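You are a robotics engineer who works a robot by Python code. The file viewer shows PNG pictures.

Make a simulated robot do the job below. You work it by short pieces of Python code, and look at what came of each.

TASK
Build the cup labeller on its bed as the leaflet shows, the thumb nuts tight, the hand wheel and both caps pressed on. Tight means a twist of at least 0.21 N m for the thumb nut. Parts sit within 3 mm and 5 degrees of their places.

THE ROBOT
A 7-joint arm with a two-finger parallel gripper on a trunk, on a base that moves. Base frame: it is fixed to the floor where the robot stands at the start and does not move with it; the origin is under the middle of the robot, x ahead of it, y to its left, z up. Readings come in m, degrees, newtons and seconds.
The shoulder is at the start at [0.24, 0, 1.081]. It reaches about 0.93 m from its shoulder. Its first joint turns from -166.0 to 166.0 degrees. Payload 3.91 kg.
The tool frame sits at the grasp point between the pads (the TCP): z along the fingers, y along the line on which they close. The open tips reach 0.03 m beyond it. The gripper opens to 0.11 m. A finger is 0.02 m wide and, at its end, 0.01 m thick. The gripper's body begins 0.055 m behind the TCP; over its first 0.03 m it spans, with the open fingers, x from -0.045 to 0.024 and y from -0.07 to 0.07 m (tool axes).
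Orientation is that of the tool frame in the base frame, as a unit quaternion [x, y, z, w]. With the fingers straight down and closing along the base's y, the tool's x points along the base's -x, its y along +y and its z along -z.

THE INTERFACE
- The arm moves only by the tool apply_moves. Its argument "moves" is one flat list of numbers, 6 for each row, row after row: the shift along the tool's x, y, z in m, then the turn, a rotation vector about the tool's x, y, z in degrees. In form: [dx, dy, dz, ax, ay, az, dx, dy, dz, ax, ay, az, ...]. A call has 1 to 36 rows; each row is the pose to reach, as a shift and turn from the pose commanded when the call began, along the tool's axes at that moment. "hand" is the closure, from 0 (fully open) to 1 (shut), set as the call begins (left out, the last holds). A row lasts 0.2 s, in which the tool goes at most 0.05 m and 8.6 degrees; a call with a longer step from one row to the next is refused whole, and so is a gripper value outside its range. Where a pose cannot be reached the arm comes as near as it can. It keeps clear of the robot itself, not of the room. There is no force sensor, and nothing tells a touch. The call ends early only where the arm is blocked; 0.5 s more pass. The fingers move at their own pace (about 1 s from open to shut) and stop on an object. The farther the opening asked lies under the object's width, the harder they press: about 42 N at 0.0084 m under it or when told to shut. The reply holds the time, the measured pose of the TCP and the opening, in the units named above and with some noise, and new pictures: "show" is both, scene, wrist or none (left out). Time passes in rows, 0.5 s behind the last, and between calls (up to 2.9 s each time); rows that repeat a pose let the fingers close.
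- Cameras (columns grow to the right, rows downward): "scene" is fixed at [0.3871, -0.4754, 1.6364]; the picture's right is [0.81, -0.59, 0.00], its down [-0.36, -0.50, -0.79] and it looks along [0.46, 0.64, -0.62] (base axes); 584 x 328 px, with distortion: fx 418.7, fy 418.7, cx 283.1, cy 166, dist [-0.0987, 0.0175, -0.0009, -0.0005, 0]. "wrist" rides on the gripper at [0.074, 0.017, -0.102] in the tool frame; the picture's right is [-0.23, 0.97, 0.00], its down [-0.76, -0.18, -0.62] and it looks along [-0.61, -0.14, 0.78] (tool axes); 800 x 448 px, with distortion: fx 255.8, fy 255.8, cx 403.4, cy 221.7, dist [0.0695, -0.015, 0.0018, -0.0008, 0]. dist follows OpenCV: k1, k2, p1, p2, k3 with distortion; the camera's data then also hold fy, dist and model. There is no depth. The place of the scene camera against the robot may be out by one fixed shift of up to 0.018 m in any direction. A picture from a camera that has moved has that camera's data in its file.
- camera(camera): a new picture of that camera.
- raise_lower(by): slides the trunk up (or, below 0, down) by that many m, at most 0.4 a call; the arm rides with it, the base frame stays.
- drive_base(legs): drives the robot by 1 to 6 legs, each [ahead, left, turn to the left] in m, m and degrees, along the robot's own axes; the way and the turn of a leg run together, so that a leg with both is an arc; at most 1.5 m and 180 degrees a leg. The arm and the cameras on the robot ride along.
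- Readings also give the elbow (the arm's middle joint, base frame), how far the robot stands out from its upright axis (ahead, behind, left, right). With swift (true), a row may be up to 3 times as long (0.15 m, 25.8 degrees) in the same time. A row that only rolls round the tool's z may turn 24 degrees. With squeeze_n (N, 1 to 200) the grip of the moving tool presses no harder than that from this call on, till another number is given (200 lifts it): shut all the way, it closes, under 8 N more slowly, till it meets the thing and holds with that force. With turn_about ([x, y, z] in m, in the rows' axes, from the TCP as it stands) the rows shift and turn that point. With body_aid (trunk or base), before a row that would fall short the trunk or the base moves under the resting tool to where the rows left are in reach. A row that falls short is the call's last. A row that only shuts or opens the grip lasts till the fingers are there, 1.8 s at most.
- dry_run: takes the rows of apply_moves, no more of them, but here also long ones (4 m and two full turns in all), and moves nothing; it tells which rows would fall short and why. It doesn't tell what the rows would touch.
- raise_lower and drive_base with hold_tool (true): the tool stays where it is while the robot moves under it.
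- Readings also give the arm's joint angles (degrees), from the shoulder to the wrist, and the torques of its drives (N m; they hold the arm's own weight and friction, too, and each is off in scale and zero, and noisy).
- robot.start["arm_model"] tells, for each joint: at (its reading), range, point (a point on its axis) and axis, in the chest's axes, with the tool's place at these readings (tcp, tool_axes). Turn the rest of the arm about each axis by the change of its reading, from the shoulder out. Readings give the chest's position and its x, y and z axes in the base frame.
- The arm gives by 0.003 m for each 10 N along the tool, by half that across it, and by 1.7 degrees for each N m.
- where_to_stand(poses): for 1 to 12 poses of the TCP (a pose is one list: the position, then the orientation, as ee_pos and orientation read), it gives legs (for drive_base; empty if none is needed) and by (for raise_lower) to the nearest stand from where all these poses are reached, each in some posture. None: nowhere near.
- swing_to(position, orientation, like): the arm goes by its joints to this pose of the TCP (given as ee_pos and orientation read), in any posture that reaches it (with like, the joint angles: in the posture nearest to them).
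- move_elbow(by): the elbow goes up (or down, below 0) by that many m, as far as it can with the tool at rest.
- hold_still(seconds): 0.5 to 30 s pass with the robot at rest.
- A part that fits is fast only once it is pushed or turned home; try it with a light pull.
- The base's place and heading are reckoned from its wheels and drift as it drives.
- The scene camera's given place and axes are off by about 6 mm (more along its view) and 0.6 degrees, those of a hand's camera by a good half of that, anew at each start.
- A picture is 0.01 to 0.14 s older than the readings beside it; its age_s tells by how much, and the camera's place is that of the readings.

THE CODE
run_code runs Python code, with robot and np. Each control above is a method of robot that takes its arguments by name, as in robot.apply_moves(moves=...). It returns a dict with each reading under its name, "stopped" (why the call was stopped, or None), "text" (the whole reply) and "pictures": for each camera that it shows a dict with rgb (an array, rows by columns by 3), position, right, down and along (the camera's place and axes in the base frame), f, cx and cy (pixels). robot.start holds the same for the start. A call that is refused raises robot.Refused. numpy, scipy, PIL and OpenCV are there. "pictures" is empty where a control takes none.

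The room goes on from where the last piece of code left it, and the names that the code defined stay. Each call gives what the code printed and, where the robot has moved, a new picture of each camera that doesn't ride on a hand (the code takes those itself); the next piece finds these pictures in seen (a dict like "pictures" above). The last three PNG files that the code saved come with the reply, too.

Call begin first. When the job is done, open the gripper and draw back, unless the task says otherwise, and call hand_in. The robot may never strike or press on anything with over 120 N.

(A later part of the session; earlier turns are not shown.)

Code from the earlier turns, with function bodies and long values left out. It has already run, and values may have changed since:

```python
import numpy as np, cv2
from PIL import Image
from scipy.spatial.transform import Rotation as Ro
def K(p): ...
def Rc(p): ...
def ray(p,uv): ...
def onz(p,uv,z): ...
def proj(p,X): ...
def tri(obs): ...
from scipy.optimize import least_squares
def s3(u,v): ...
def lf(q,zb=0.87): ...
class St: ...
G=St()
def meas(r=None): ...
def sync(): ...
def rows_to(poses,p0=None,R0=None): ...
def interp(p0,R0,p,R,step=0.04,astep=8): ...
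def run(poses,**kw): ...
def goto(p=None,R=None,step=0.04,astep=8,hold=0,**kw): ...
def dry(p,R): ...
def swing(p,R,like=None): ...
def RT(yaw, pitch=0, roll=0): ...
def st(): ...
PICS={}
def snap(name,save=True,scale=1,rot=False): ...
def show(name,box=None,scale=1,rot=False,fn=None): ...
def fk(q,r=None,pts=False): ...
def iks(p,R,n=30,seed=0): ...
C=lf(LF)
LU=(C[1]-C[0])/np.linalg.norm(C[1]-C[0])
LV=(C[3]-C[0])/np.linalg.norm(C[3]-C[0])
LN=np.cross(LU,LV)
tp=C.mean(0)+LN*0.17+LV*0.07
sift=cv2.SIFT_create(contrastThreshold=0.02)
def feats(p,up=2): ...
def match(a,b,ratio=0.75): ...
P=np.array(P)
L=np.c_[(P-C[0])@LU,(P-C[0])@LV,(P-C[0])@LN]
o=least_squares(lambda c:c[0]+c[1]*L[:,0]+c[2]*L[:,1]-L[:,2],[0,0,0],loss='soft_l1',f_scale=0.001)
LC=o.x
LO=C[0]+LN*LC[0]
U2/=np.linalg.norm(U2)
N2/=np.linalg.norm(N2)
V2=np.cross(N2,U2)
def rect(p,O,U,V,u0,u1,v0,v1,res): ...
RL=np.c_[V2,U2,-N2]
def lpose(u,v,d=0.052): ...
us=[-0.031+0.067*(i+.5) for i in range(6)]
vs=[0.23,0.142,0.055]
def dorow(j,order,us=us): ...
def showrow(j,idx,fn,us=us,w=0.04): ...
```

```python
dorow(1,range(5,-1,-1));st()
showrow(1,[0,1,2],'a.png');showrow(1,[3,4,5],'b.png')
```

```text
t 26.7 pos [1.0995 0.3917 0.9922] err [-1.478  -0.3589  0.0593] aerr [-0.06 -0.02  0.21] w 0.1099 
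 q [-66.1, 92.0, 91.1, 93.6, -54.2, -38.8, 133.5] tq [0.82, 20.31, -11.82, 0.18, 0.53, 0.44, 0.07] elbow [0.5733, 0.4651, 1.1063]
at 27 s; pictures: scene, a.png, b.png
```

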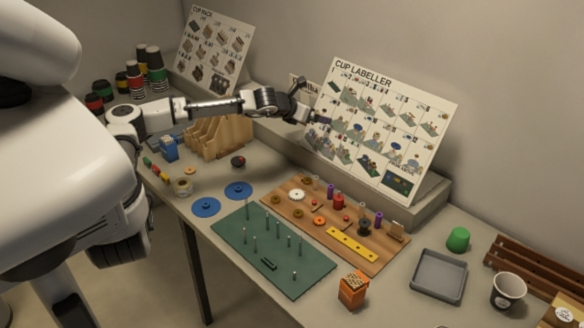

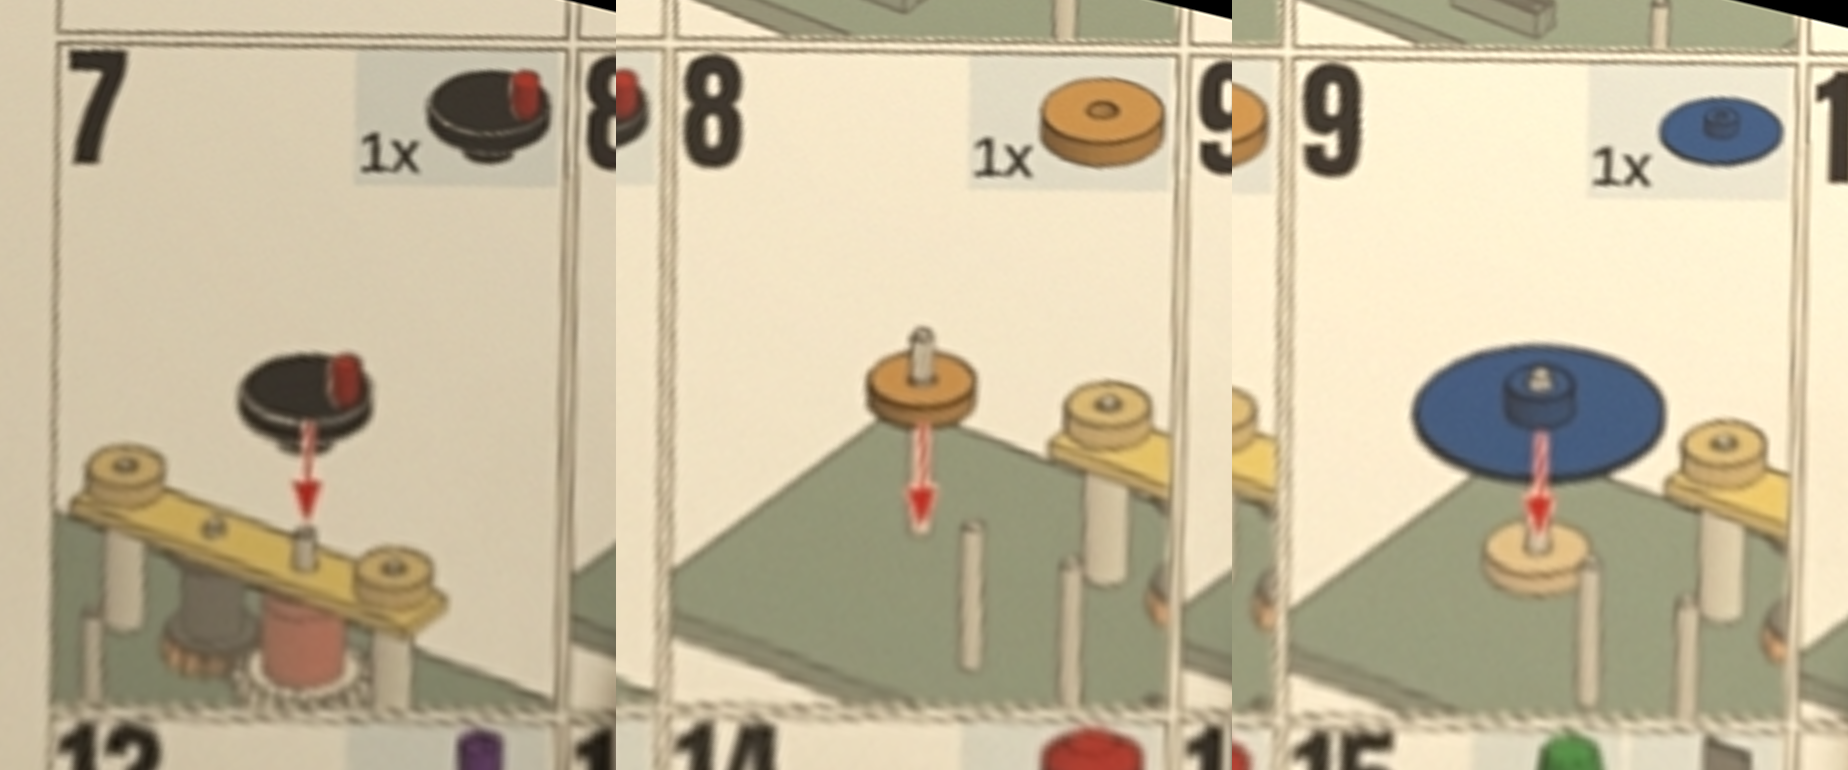

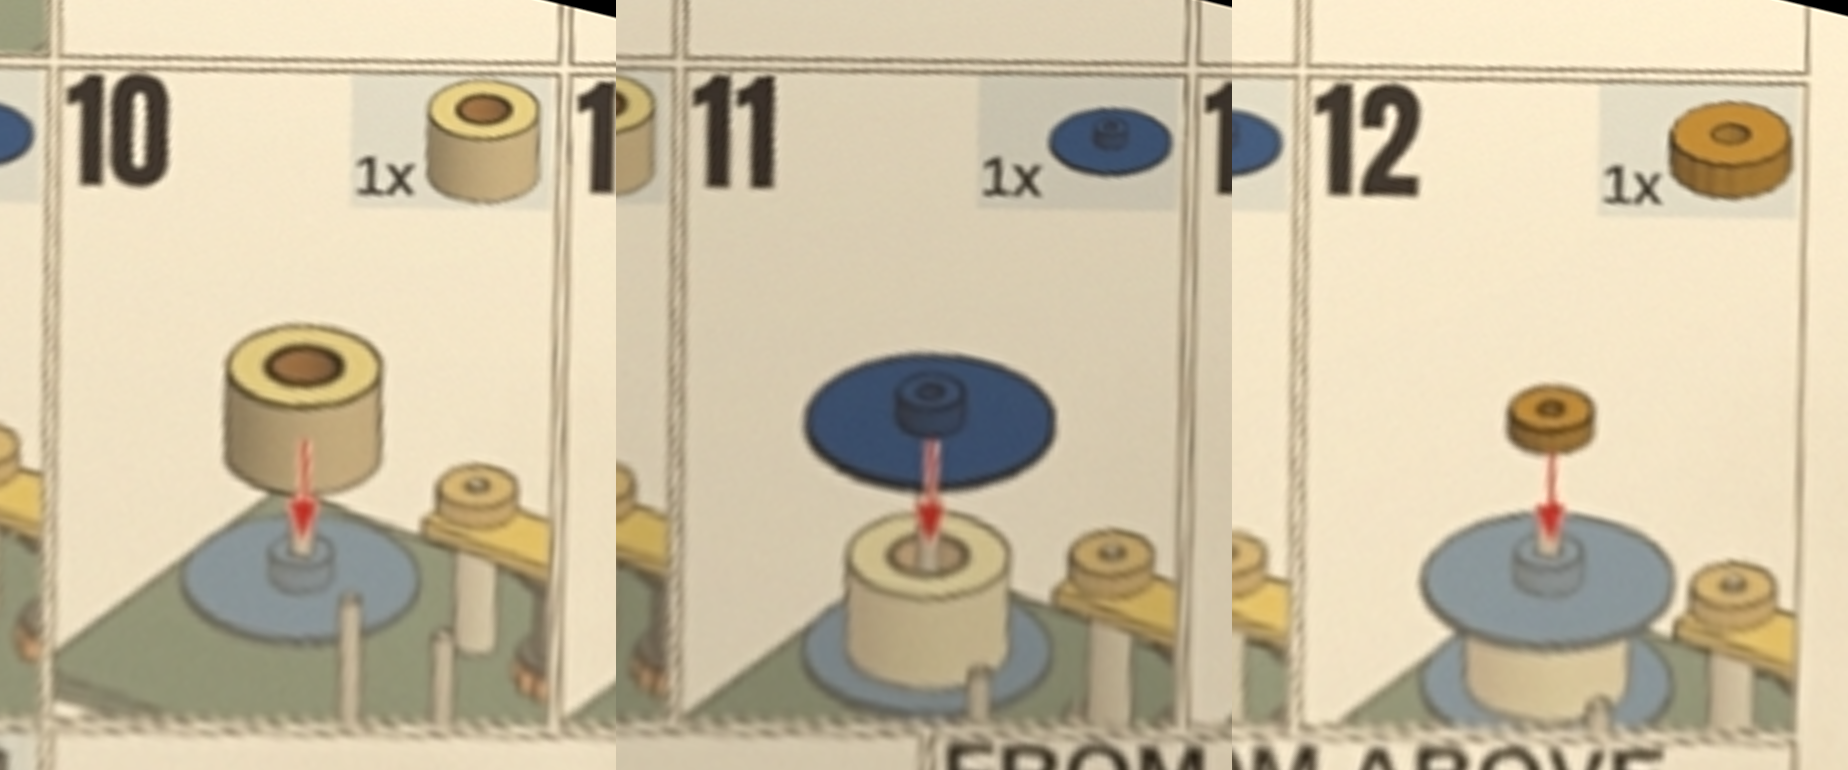

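```python
us2=us[:3]+[0.22,0.32]
dorow(2,range(5),us2);st()
showrow(2,[0,1,2],'a.png',us2);showrow(2,[3,4],'b.png',us2,w=0.058)
goto(lpose(0.25,0.15,0.12));st()
```

```text
t 32.7 pos [1.0931 0.0726 0.9229] err [-1.1236  2.1775  0.6137] aerr [-0.11 -0.17  0.31] w 0.1099 
 q [-37.2, 78.0, 90.5, 106.0, -21.9, -72.6, 103.3] tq [1.4, 18.37, -11.23, 1.7, 0.88, 0.15, 0.13] elbow [0.716, 0.3494, 1.0148]
t 33.9 pos [1.0761 0.1407 1.0389] err [-0.1129  0.157   1.2546] aerr [-0.11 -0.02  0.06] w 0.1099 
 q [-46.6, 86.6, 79.7, 111.3, -37.4, -73.7, 112.6] tq [1.03, 18.61, -11.31, 0.73, 0.81, 0.15, 0.11] elbow [0.6799, 0.3984, 1.0747]
at 34 s; pictures: scene, a.png, b.png
```

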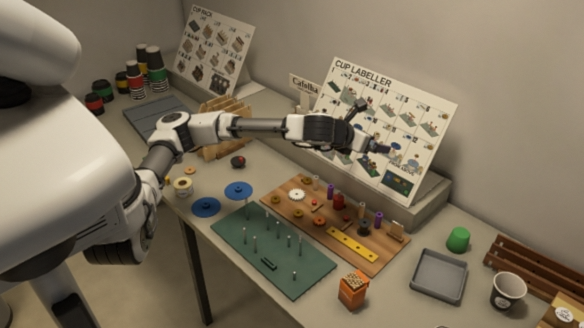

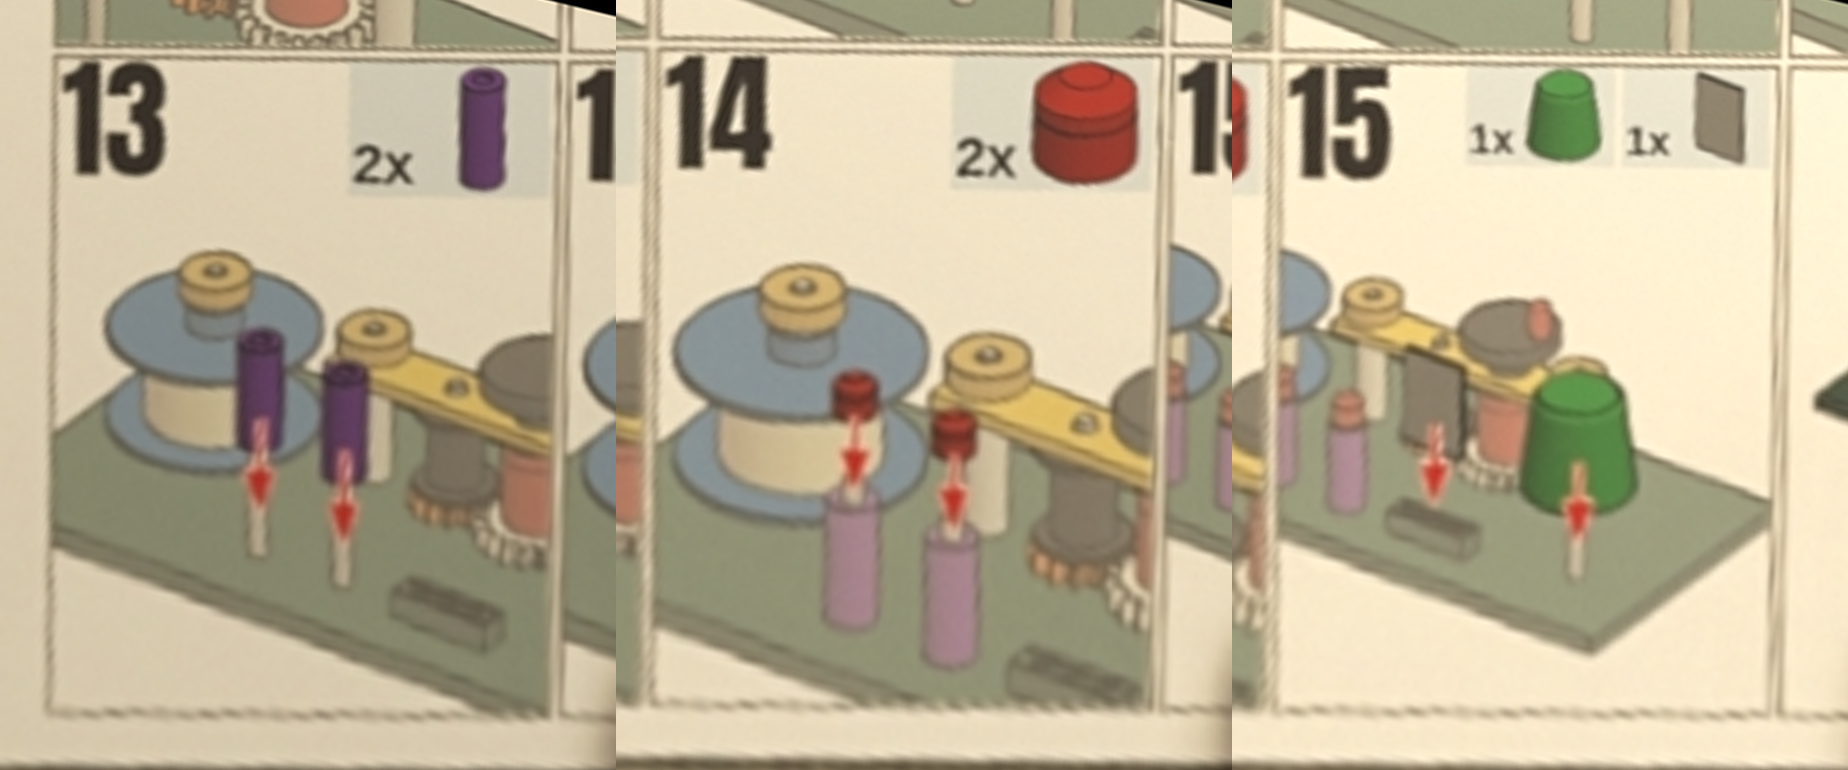

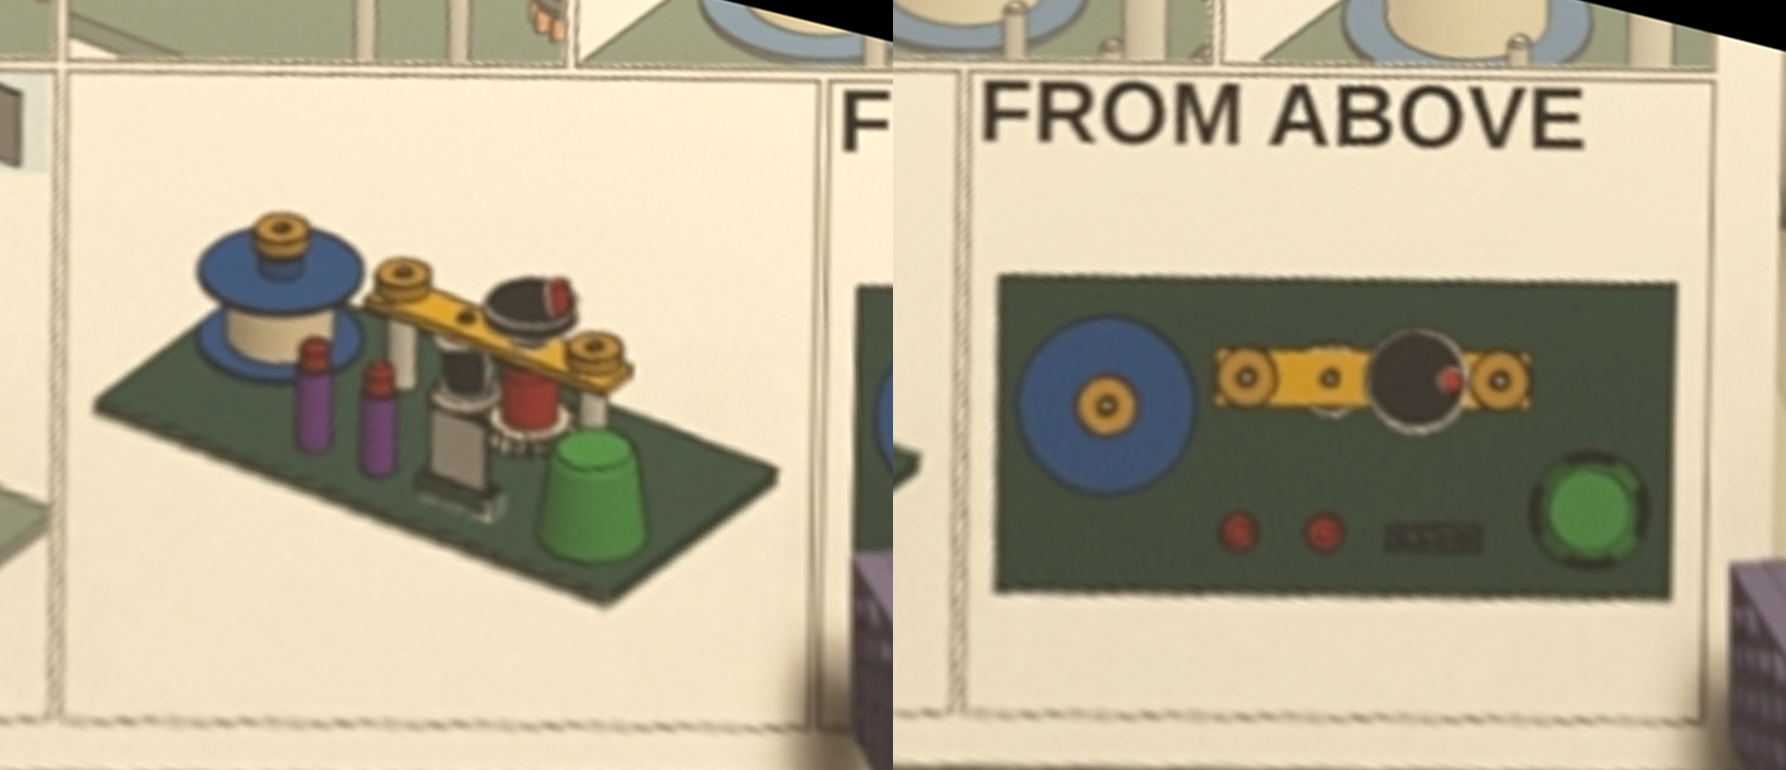

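```python
goto([0.95,0.15,1.05]);goto([0.88,0.15,1.0],RT(8,0));st()
A=[];B=[]
for i in range(8):
    r=robot.hold_still(seconds=0.5);G.r=r;p_,R_=meas()
    c=robot.camera(camera='wrist');pc=c['pictures']['wrist']
    A.append(np.r_[(p_-G.p)*1000,np.degrees(Ro.from_matrix(R_@G.R.T).as_rotvec()),r['width']*1000,r['joint torques']])
    B.append(np.r_[G.R.T@(pc['position']-G.p)*1000,R_.T@(pc['position']-p_)*1000,R_.T@pc['along']])
print(np.array(A).round(2));print(np.array(B).round(4));print(c.keys(),r['ee_pos'],r['orientation'],r['joint angles'])
```

```text
t 37.2 pos [0.8804 0.1485 1.0002] err [ 0.4 -1.5  0.2] aerr [-0.24  0.1  -0.09] w 0.1099 
 q [-50.1, 87.1, 72.0, 113.3, -94.7, -107.5, 115.8] tq [1.38, 17.54, -9.82, -0.31, 0.02, -0.26, 0.04] elbow [0.661, 0.4146, 1.0942]
[[  0.4   -1.3    0.    -0.11  -0.01  -0.09 109.9    1.06  17.29 -10.04   0.26   0.12  -0.16   0.08]
 [  0.4   -1.3    0.    -0.11  -0.01  -0.09 109.9    1.25  17.2  -10.03  -0.06   0.08  -0.15   0.07]
 [  0.4   -1.3    0.    -0.11  -0.01  -0.09 109.9    1.15  17.3  -10.05  -0.09   0.08  -0.16   0.07]
 [  0.4   -1.3    0.1   -0.11  -0.01  -0.09 109.9    1.31  17.32  -9.99   0.03   0.08  -0.15   0.08]
 [  0.4   -1.3    0.1   -0.11  -0.01  -0.09 109.9    1.28  17.29 -10.08  -0.07   0.07  -0.13   0.08]
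 [  0.4   -1.3    0.    -0.11  -0.01  -0.09 109.9    1.19  17.16 -10.01  -0.1    0.05  -0.19   0.05]
 [  0.4   -1.3    0.1   -0.11  -0.01  -0.09 109.9    1.24  17.13 -10.08   0.11   0.08  -0.14   0.06]
 [  0.4   -1.3    0.1   -0.11  -0.01  -0.09 109.9    1.17  17.21  -9.96   0.05   0.07  -0.16   0.07]]
[[  74.3017   18.1171 -103.2      74.0985   16.8636 -103.1768   -0.608    -0.14      0.7815]
 [  74.2027   18.1032 -103.3      73.9994   16.85   -103.2768   -0.6077   -0.1399    0.7818]
 [  74.2166   18.0042 -103.3      74.0132   16.751  -103.277    -0.6077   -0.1399    0.7818]
 [  74.2027   18.1032 -103.3      73.9995   16.8498 -103.1768   -0.6077   -0.1399    0.7818]
 [  74.2166   18.0042 -103.3      74.0132   16.7508 -103.177    -0.6077   -0.1399    0.7818]
 [  74.2166   18.0042 -103.3      74.0132   16.751  -103.277    -0.6077   -0.1399    0.7818]
 [  74.2027   18.1032 -103.3      73.9995   16.8498 -103.1768   -0.6077   -0.1399    0.7818]
 [  74.2166   18.0042 -103.3      74.0132   16.7508 -103.177    -0.6077   -0.1399    0.7818]]
dict_keys(['stopped', 'text', 'taken', 'pictures']) [0.8804, 0.1487, 1.0001] [0.998, 0.069, 0.0, 0.001] [-50.1, 87.1, 72.0, 113.4, -94.6, -107.5, 115.7]
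at 41 s; pictures: scene
```

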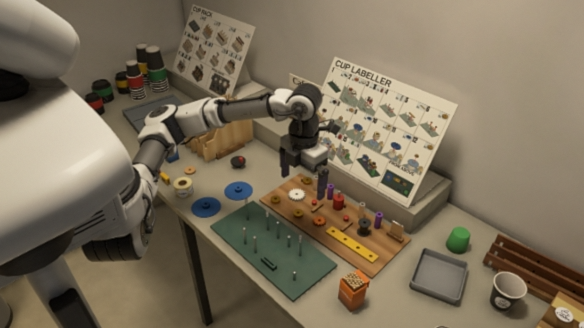

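```python
SV=[]
def view(name,look,yaw,pitch=0,z=0.97,ang=20):
    # put TCP at height z so that 'look' lies about ang deg off the tool axis as seen from the camera
    R=RT(yaw,pitch); d=R@np.array([-np.sin(np.radians(ang)),-0.1,np.cos(np.radians(ang))]); co=R@np.array([0.074,0.017,-0.103])
    cz=z+co[2]; cam=np.array(look)-d*(look[2]-cz)/d[2]
    r=goto(cam-co,R,hold=2)
    snap(name,save=False);SV.append(name);return r
tc=[0.96,0.13,0.81];bc=[0.79,0.14,0.81]
k=0
for yaw in (8,-30,50,98,143,188,230,270):
    for look,pt in ((tc,0),(bc,15)) if k%2==0 else ((bc,0),(tc,15)):
        r=view(f'S{len(SV)}',look,yaw,pt,z=0.96)
        print(SV[-1],yaw,G.p,r['joint angles'],r['elbow'][2])
        if r['stopped']: raise SystemExit
    k+=1
show('S0',scale=2,fn='a.png');show('S11',scale=2,rot=True,fn='b.png')
```

```text
S0 8 [0.9793 0.1227 0.96  ] [-37.5, 85.5, 76.6, 93.6, -86.4, -103.5, 124.0] 1.0841
S1 8 [0.7703 0.1272 0.96  ] [-60.0, 79.4, 74.4, 145.0, -81.0, -105.8, 99.2] 1.0433
S2 -30 [0.8007 0.1224 0.96  ] [-55.3, 86.1, 77.2, 129.9, -95.5, -102.2, 142.8] 1.0852
S3 -30 [0.9366 0.132  0.96  ] [-51.0, 81.8, 75.7, 112.8, -82.0, -92.6, 157.6] 1.058
S4 50 [0.9792 0.1375 0.96  ] [-38.2, 82.6, 73.5, 93.5, -83.3, -106.9, 84.2] 1.0675
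S5 50 [0.7839 0.1173 0.96  ] [-53.3, 98.2, 83.0, 138.8, -88.8, -97.7, 51.9] 1.1618
S6 98 [0.7973 0.1593 0.96  ] [-62.9, 92.4, 81.6, 130.8, -97.1, -94.8, 20.9] 1.1286
S7 98 [0.9728 0.1103 0.96  ] [-31.5, 98.6, 91.2, 92.4, -91.3, -101.7, 29.0] 1.1619
S8 143 [0.9515 0.1488 0.96  ] [-45.0, 94.4, 85.3, 99.8, -95.3, -93.8, -11.0] 1.1382
S9 143 [0.813  0.1351 0.96  ] [-50.2, 101.2, 88.2, 120.2, -107.0, -99.4, -25.8] 1.1792
S10 188 [0.7707 0.1473 0.96  ] [-65.1, 102.2, 84.8, 135.8, -102.2, -84.8, -71.6] 1.1919
S11 188 [0.9797 0.1428 0.96  ] [-34.6, 98.2, 92.6, 79.6, -109.6, -99.6, -46.4] 1.1601
S12 230 [0.9408 0.1225 0.96  ] [-43.6, 105.2, 94.4, 102.7, -104.0, -82.5, -100.4] 1.203
S13 230 [0.7961 0.1627 0.96  ] [-66.6, 101.2, 87.9, 124.2, -115.0, -82.7, -98.8] 1.1814
S14 270 [0.7801 0.1219 0.96  ] [-60.3, 110.3, 88.1, 133.9, -106.1, -77.4, -155.2] 1.2343
S15 270 [0.95   0.1513 0.96  ] [-51.0, 97.9, 90.3, 99.3, -109.3, -78.7, -129.7] 1.1615
at 68 s; pictures: scene, a.png, b.png
```

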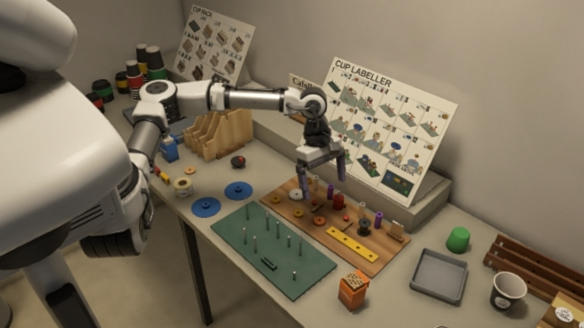

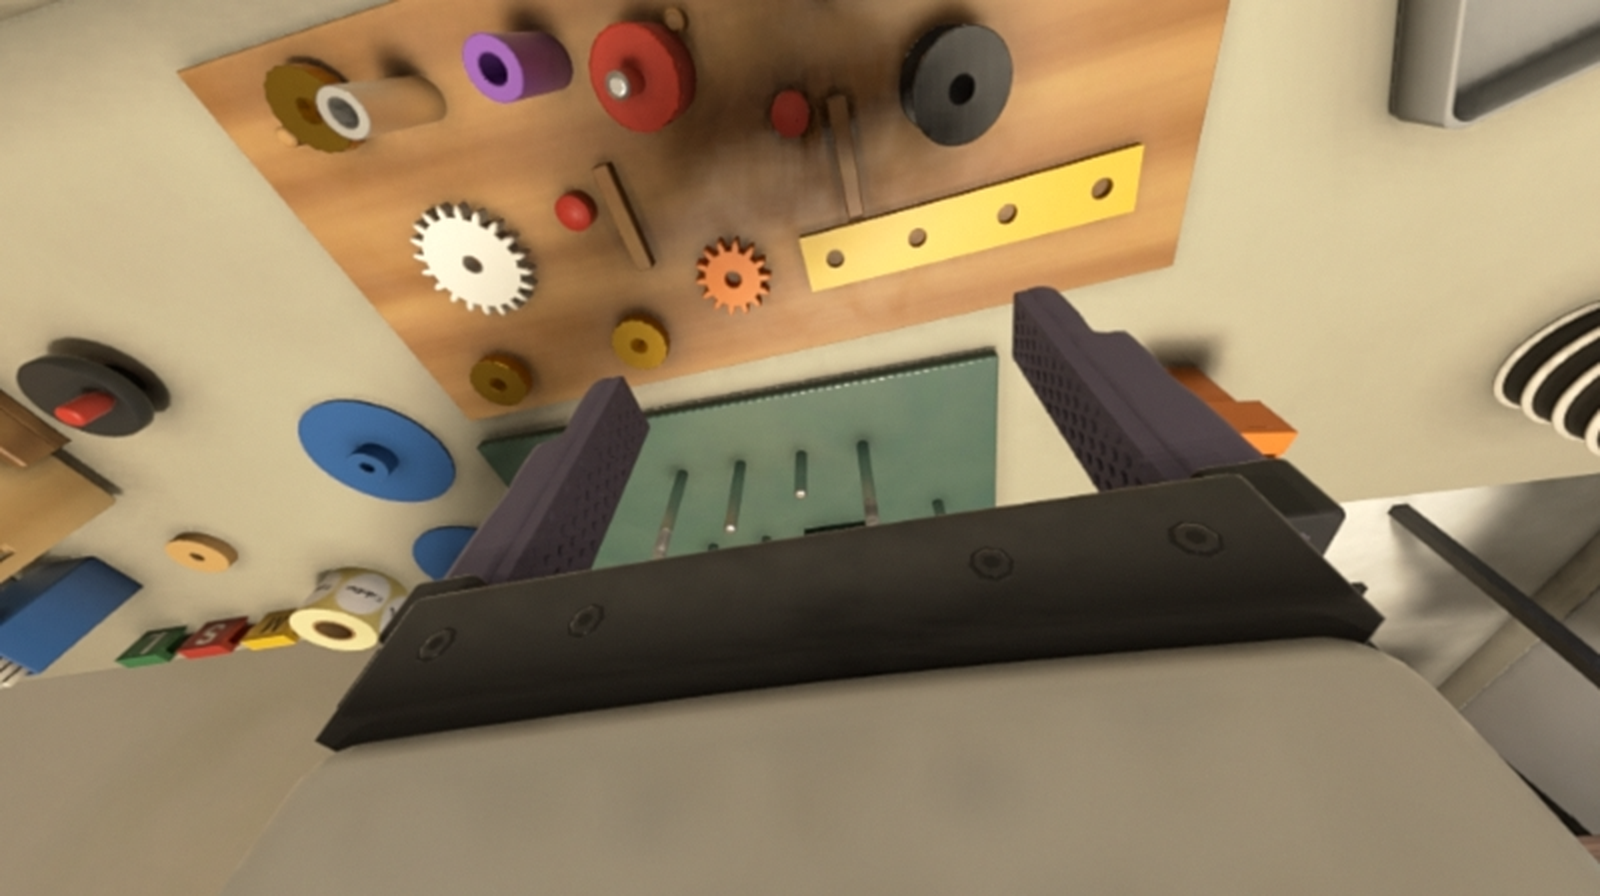

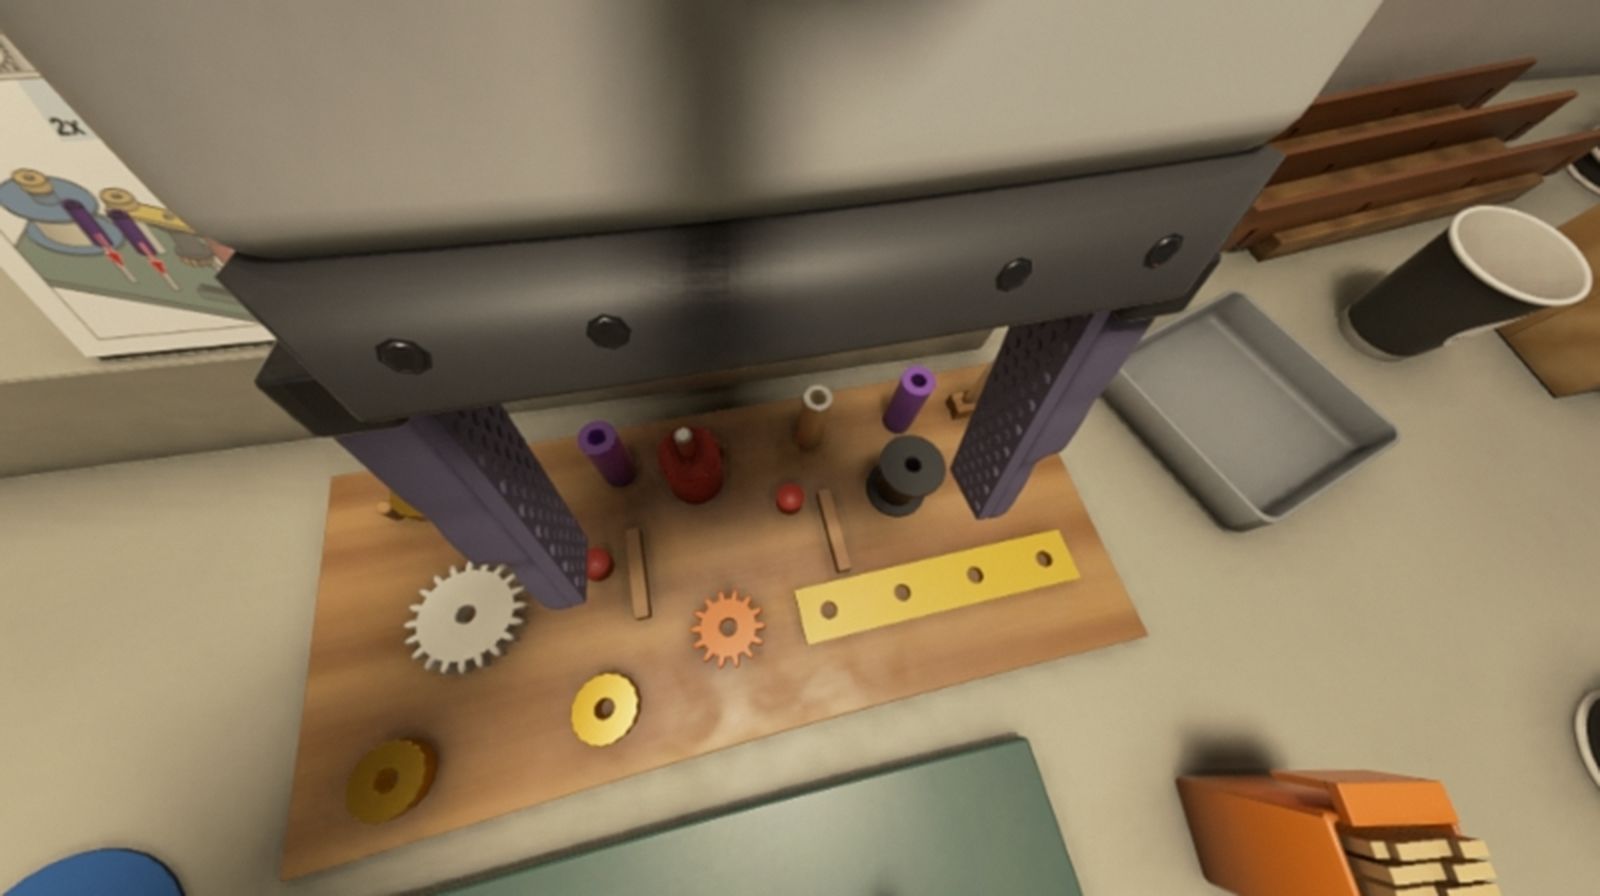

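```python
GM=np.zeros((448,800),np.uint8)
cv2.fillPoly(GM,[np.array([(100,448),(155,372),(185,315),(205,292),(222,286),(265,222),(298,186),(315,186),(328,212),(302,280),(545,242),(504,180),(504,143),(526,140),(548,162),(570,163),(618,228),(648,228),(676,258),(670,280),(695,308),(692,322),(720,340),(800,420),(800,448)])],255)
GM=cv2.dilate(GM,np.ones((7,7)))
EX,EY,EZ=np.eye(3)
def top(p,x0,x1,y0,y1,z,res=0.0005,mask=False):
    # picture: up = +x, right = -y
    q=dict(p)
    if mask: q['rgb']=255-GM
    return rect(q,np.array([0,0,z]),-EY,EX,-y1,-y0,x0,x1,res)
BOX=(0.66,1.12,-0.2,0.56)
def topfeats(p,z=0.808,res=0.0006):
    im=top(p,*BOX,z,res);m=cv2.erode((top(p,*BOX,z,res,True)>250).astype('u1'),np.ones((15,15)))
    K_=[];D=[]
    lab=cv2.cvtColor(im,cv2.COLOR_RGB2LAB)
    out=[]
    for ch in (lab[...,0],cv2.convertScaleAbs(lab[...,2],alpha=2.5,beta=-300),cv2.convertScaleAbs(lab[...,1],alpha=2.5,beta=-250)):
        k,d=sift.detectAndCompute(ch,m)
        k=[x for x in k if x.size<25]
        k,d=sift.compute(ch,k)
        pt=np.array([x.pt for x in k])-0.25
        X=np.c_[BOX[1]-pt[:,1]*res,BOX[3]-pt[:,0]*res,np.full(len(pt),z)]
        ang=np.array([x.angle for x in k])
        out.append((X,proj(p,X),d,ang))
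    return out
FS={n:topfeats(PICS[n]) for n in SV}
MT=[]
for i,a in enumerate(SV):
    for b in SV[i+1:]:
        for fa,fb in zip(FS[a],FS[b]):
            m=cv2.BFMatcher().knnMatch(fa[2],fb[2],k=2);done=set()
            for x,y in m:
                ia,ib=x.queryIdx,x.trainIdx
                if x.distance<0.75*y.distance and np.linalg.norm(fa[0][ia]-fb[0][ib])<0.02 and abs((fa[3][ia]-fb[3][ib]+180)%360-180)<15:
                    key=tuple(fa[1][ia].round(1))
                    if key in done: continue
                    done.add(key);MT.append((a,b,fa[1][ia],fb[1][ib]))
print(len(MT))
def norm(p,uv): 
    n=cv2.undistortPointsIter(np.array(uv,float).reshape(-1,1,2),K(p),np.array(p['dist'],float),None,None,(3,50,1e-9))[:,0];d=np.c_[n,np.ones(len(n))];return d/np.linalg.norm(d,axis=1)[:,None]
def orth(R): U,_,V=np.linalg.svd(R);return U@V
def prep(MT):
    p0=PICS[MT[0][0]]
    return (norm(p0,[m[2] for m in MT]),norm(p0,[m[3] for m in MT]),np.array([orth(Rc(PICS[m[0]])) for m in MT]),np.array([orth(Rc(PICS[m[1]])) for m in MT]),np.array([PICS[m[0]]['position'] for m in MT]),np.array([PICS[m[1]]['position'] for m in MT]))
def epi(h,D,pts=False):
    da,db,Ra,Rb,ta,tb=D;dR=Ro.from_rotvec(np.radians(h[3:6])).as_matrix()
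    oa=ta+Ra@(h[:3]/1000);ob=tb+Rb@(h[:3]/1000);a=np.einsum('nij,nj->ni',Ra,da@dR.T);b=np.einsum('nij,nj->ni',Rb,db@dR.T)
    n=np.cross(a,b);nn=np.linalg.norm(n,axis=1);e=np.einsum('ni,ni->n',ob-oa,n)/nn
    s=np.einsum('ni,ni->n',np.cross(ob-oa,b),n)/nn**2
    if pts: return oa+a*s[:,None]
    return e/np.abs(s)*255
D=prep(MT)
o=least_squares(lambda h:np.r_[epi(h,D),h/np.array([3,3,3,.4,.4,.4])*0.3],np.zeros(6),loss='cauchy',f_scale=0.4)
print(o.x,np.median(abs(epi(np.zeros(6),D))),np.median(abs(epi(o.x,D))));print(np.sqrt(np.diag(np.linalg.inv(o.jac.T@o.jac)))*0.4)
X=epi(o.x,D,True);print(np.histogram(X[:,2],np.arange(0.78,0.84,0.002)))
```

```text
930
[-1.7136 -0.1821  0.8358  0.063  -0.1788 -0.094 ] 2.2495447694149426 0.6173877631569726
[0.1466 0.3274 0.3634 0.0548 0.026  0.0259]
(array([  8,  15,  20,  32,  40,  72, 162, 156,  90,  52,  48,  33,  22,  14,  10,   2,   5,   5,   5,   1,   2,   2,   6,   8,   8,   2,   6,   0,
         5]), array([0.78 , 0.782, 0.784, 0.786, 0.788, 0.79 , 0.792, 0.794, 0.796, 0.798, 0.8  , 0.802, 0.804, 0.806, 0.808, 0.81 , 0.812, 0.814, 0.816, 0.818,
       0.82 , 0.822, 0.824, 0.826, 0.828, 0.83 , 0.832, 0.834, 0.836, 0.838]))
at 68 s; pictures: none, as the robot has not moved
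```

```python
HE=o.x.copy()
p0=np.array([0.93,0.13,0.93]);R0=RT(188,0)
goto(p0,R0,hold=2)
TS=[]
for i,d in enumerate([(0,0,0,0),(.03,0,0,0),(-.03,0,0,0),(0,.03,0,0),(0,-.03,0,0),(0,0,.03,0),(0,0,-.015,0),(0,0,0,15),(0,0,0,-15),(.03,0,0,0),(0,0,.03,0)]):
    goto(p0+d[:3],RT(188+d[3],0));goto(p0,R0,hold=1);snap(f'T{i}a',save=False)
    G.r=robot.hold_still(seconds=1);snap(f'T{i}b',save=False);TS+=[f'T{i}a',f'T{i}b']
ref=PICS['T0b'];g0=cv2.cvtColor(ref['rgb'],cv2.COLOR_RGB2GRAY)
pts=cv2.goodFeaturesToTrack(g0,150,0.03,6,mask=255-cv2.dilate(GM,np.ones((21,21))))
X=np.array([onz(ref,u[0],0.8) for u in pts]);ok0=(X[:,0]<1.1)&(abs(X[:,1]-.15)<.3)
for n in TS:
    p=PICS[n];g=cv2.cvtColor(p['rgb'],cv2.COLOR_RGB2GRAY);g=np.clip(g*(g0[GM==0].mean()/g[GM==0].mean()),0,255).astype('u1')
    q,s_,e=cv2.calcOpticalFlowPyrLK(g0,g,pts,None,winSize=(15,15),maxLevel=2)
    ok=ok0&(s_[:,0]>0);d=q[ok,0]-proj(p,X[ok]);d0=q[ok,0]-pts[ok,0]
    print(n,'read',((p['meas'][0]-p0)*1000).round(1),np.degrees(Ro.from_matrix(Rc(p)@Rc(ref).T).as_rotvec()).round(2),'flow',np.median(d0,0).round(2),'resid',np.median(d,0).round(2),'sd',(1.48*np.median(abs(d-np.median(d,0)),0)).round(2),p['age_s'])
```

```text
T0a read [-0.6 -0.6 -0.2] [ 0. -0. -0.] flow [-0.03 -0.06] resid [-0.01 -0.02] sd [0.04 0.04] 0.039
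T0b read [-0.6 -0.6 -0.2] [-0.  0. -0.] flow [0. 0.] resid [0.01 0.01] sd [0.01 0.01] 0.038
T1a read [ 0.3 -0.7  0.1] [ 0.01 -0.04  0.02] flow [ 0.64 -0.98] resid [-0.66 -0.2 ] sd [1.1  0.45] 0.054
T1b read [ 0.1 -0.7  0.3] [-0.02  0.04  0.02] flow [ 1.01 -0.6 ] resid [-0.77 -0.16] sd [1.32 0.46] 0.053
T2a read [ 1.6 -1.2 -2. ] [0.03 0.07 0.02] flow [ 0.51 -1.13] resid [ 1.2  -0.79] sd [0.47 0.4 ] 0.052
T2b read [ 1.5 -1.2 -2. ] [0.03 0.04 0.04] flow [ 0.5  -1.12] resid [ 1.19 -0.9 ] sd [0.81 0.54] 0.052
T3a read [-0.8  0.7  0.4] [-0.04 -0.01 -0.04] flow [-0.75 -0.35] resid [-0.07  1.03] sd [0.28 0.22] 0.051
T3b read [-0.7  0.4  0.2] [-0.08  0.   -0.06] flow [-0.34 -0.39] resid [-0.04  0.99] sd [0.32 0.27] 0.05
T4a read [ 0.7 -0.3 -0.1] [-0.07  0.04  0.01] flow [-0.46  0.07] resid [0.08 0.75] sd [0.09 0.17] 0.049
T4b read [ 0.7 -0.1  0.2] [-0.02  0.01  0.03] flow [-0.88 -0.09] resid [0.02 0.68] sd [0.18 0.21] 0.048
T5a read [-1.2  0.3  0.1] [-0.05  0.13 -0.01] flow [0.2  1.21] resid [0.03 0.18] sd [0.35 0.17] 0.047
T5b read [-1.2  0.4  0.4] [-0.05  0.11  0.  ] flow [0.05 0.99] resid [-0.01  0.09] sd [0.51 0.17] 0.047
T6a read [-0.5 -1.  -0.3] [-0.05  0.12 -0.02] flow [-0.13  0.14] resid [-0.22  0.86] sd [0.28 0.2 ] 0.029
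T6b read [-0.4 -0.9 -0.3] [-0.04  0.11 -0.02] flow [-0.23  0.01] resid [-0.18  0.93] sd [0.29 0.21] 0.029
T7a read [-0.6  0.3 -0.2] [-0.16  0.06 -0.15] flow [-0.37  0.  ] resid [-0.81  0.15] sd [0.86 0.34] 0.028
T7b read [-0.4  0.3 -0.1] [-0.16  0.04 -0.03] flow [-0.54 -0.42] resid [-0.93  0.07] sd [0.91 0.36] 0.027
T8a read [0.  1.5 1.4] [-0.03 -0.02 -0.14] flow [-0.5  -1.22] resid [0.16 0.65] sd [0.27 0.25] 0.026
T8b read [0.1 1.4 1.1] [-0.03  0.   -0.21] flow [-0.2  -1.11] resid [0.2  0.51] sd [0.39 0.17] 0.025
T9a read [ 1.7 -0.2  1.1] [-0.07  0.01 -0.08] flow [ 0.04 -2.61] resid [ 0.42 -2.19] sd [0.3  0.57] 0.041
T9b read [ 1.9 -0.2  1. ] [-0.09  0.07 -0.08] flow [ 0.06 -2.59] resid [ 0.4 -2.1] sd [0.19 0.53] 0.04
T10a read [0.5 1.3 0.8] [-0.11 -0.02 -0.14] flow [-1.32 -1.16] resid [0.61 0.1 ] sd [0.41 0.24] 0.023
T10b read [0.9 1.8 0.5] [-0.12 -0.01 -0.1 ] flow [-1.91 -1.78] resid [ 0.61 -0.05] sd [0.47 0.36] 0.022
at 97 s; pictures: scene
```

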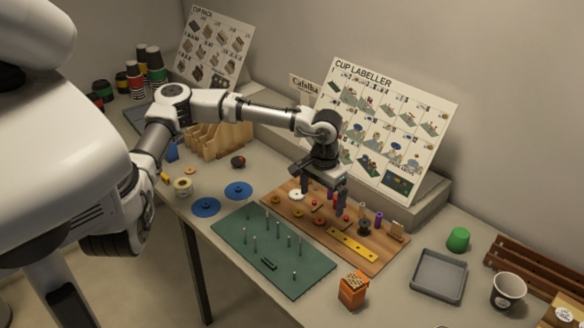

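```python
for look,yaw,pt,z in [([0.79,0.14,0.8],188,15,0.93),([0.79,0.26,0.8],188,10,0.94),([0.78,0.42,0.8],188,10,0.95),([0.80,0.44,0.8],240,10,0.95),([0.88,0.44,0.8],230,10,0.95),([0.92,0.27,0.8],188,15,0.93),([0.98,0.02,0.8],188,10,0.93),([1.08,-0.08,0.8],188,10,0.97),([1.1,-0.12,0.8],140,10,0.97),([0.82,0.04,0.8],150,10,0.94)]:
    r=view(f'S{len(SV)}',look,yaw,pt,z=z);print(SV[-1],G.p,r['elbow'])
    if r['stopped']: break
def grid(im,x0,x1,y0,y1,res,stp=0.02):
    im=im.copy()
    for x in np.arange(np.ceil(x0/stp)*stp,x1,stp):
        v=int(round((x1-x)/res));cv2.line(im,(0,v),(12,v),(0,0,255),1);cv2.putText(im,f'{x:.2f}',(14,v+4),0,0.4,(0,0,255),1)
        for y in np.arange(np.ceil(y0/stp)*stp,y1,stp): cv2.drawMarker(im,(int(round((y1-y)/res)),v),(0,0,255),0,5,1)
    for y in np.arange(np.ceil(y0/stp)*stp,y1,stp):
        u=int(round((y1-y)/res));cv2.putText(im,f'{y:.2f}',(u-15,12),0,0.4,(0,0,255),1)
    return im
def cor(p,h=None):
    h=HE if h is None else h
    q=dict(p);R=orth(Rc(p));q['position']=p['position']+R@(h[:3]/1000);R=R@Ro.from_rotvec(np.radians(h[3:6])).as_matrix()
    q['right'],q['down'],q['along']=R.T;return q
b=(0.66,0.92,-0.08,0.36)
Image.fromarray(grid(top(cor(PICS['S16']),*b,0.8,0.0003),*b,0.0003)).save('a.png')
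show('S19',scale=2,rot=True,fn='b.png');show('S23',scale=2,rot=True,fn='c.png')
```

```text
S16 [0.8117 0.1511 0.93  ] [0.6269, 0.4349, 1.1508]
S17 [0.7988 0.2701 0.94  ] [0.5331, 0.4755, 1.1577]
S18 [0.7869 0.4309 0.95  ] [0.4632, 0.4901, 1.1577]
S19 [0.7957 0.4522 0.95  ] [0.4523, 0.4895, 1.1555]
S20 [0.8779 0.4527 0.95  ] [0.5377, 0.4743, 1.1526]
S21 [0.9417 0.2811 0.93  ] [0.6552, 0.4176, 1.1388]
S22 [0.9907 0.0294 0.93  ] [0.7648, 0.2818, 1.1427]
S23 [ 1.0832 -0.0676  0.97  ] [0.7956, 0.1024, 1.1495]
S24 [ 1.1114 -0.114   0.97  ] [0.7745, 0.0083, 1.1409]
S25 [0.8332 0.0426 0.94  ] [0.7761, 0.2625, 1.1115]
at 114 s; pictures: scene, a.png, b.png, c.png
```

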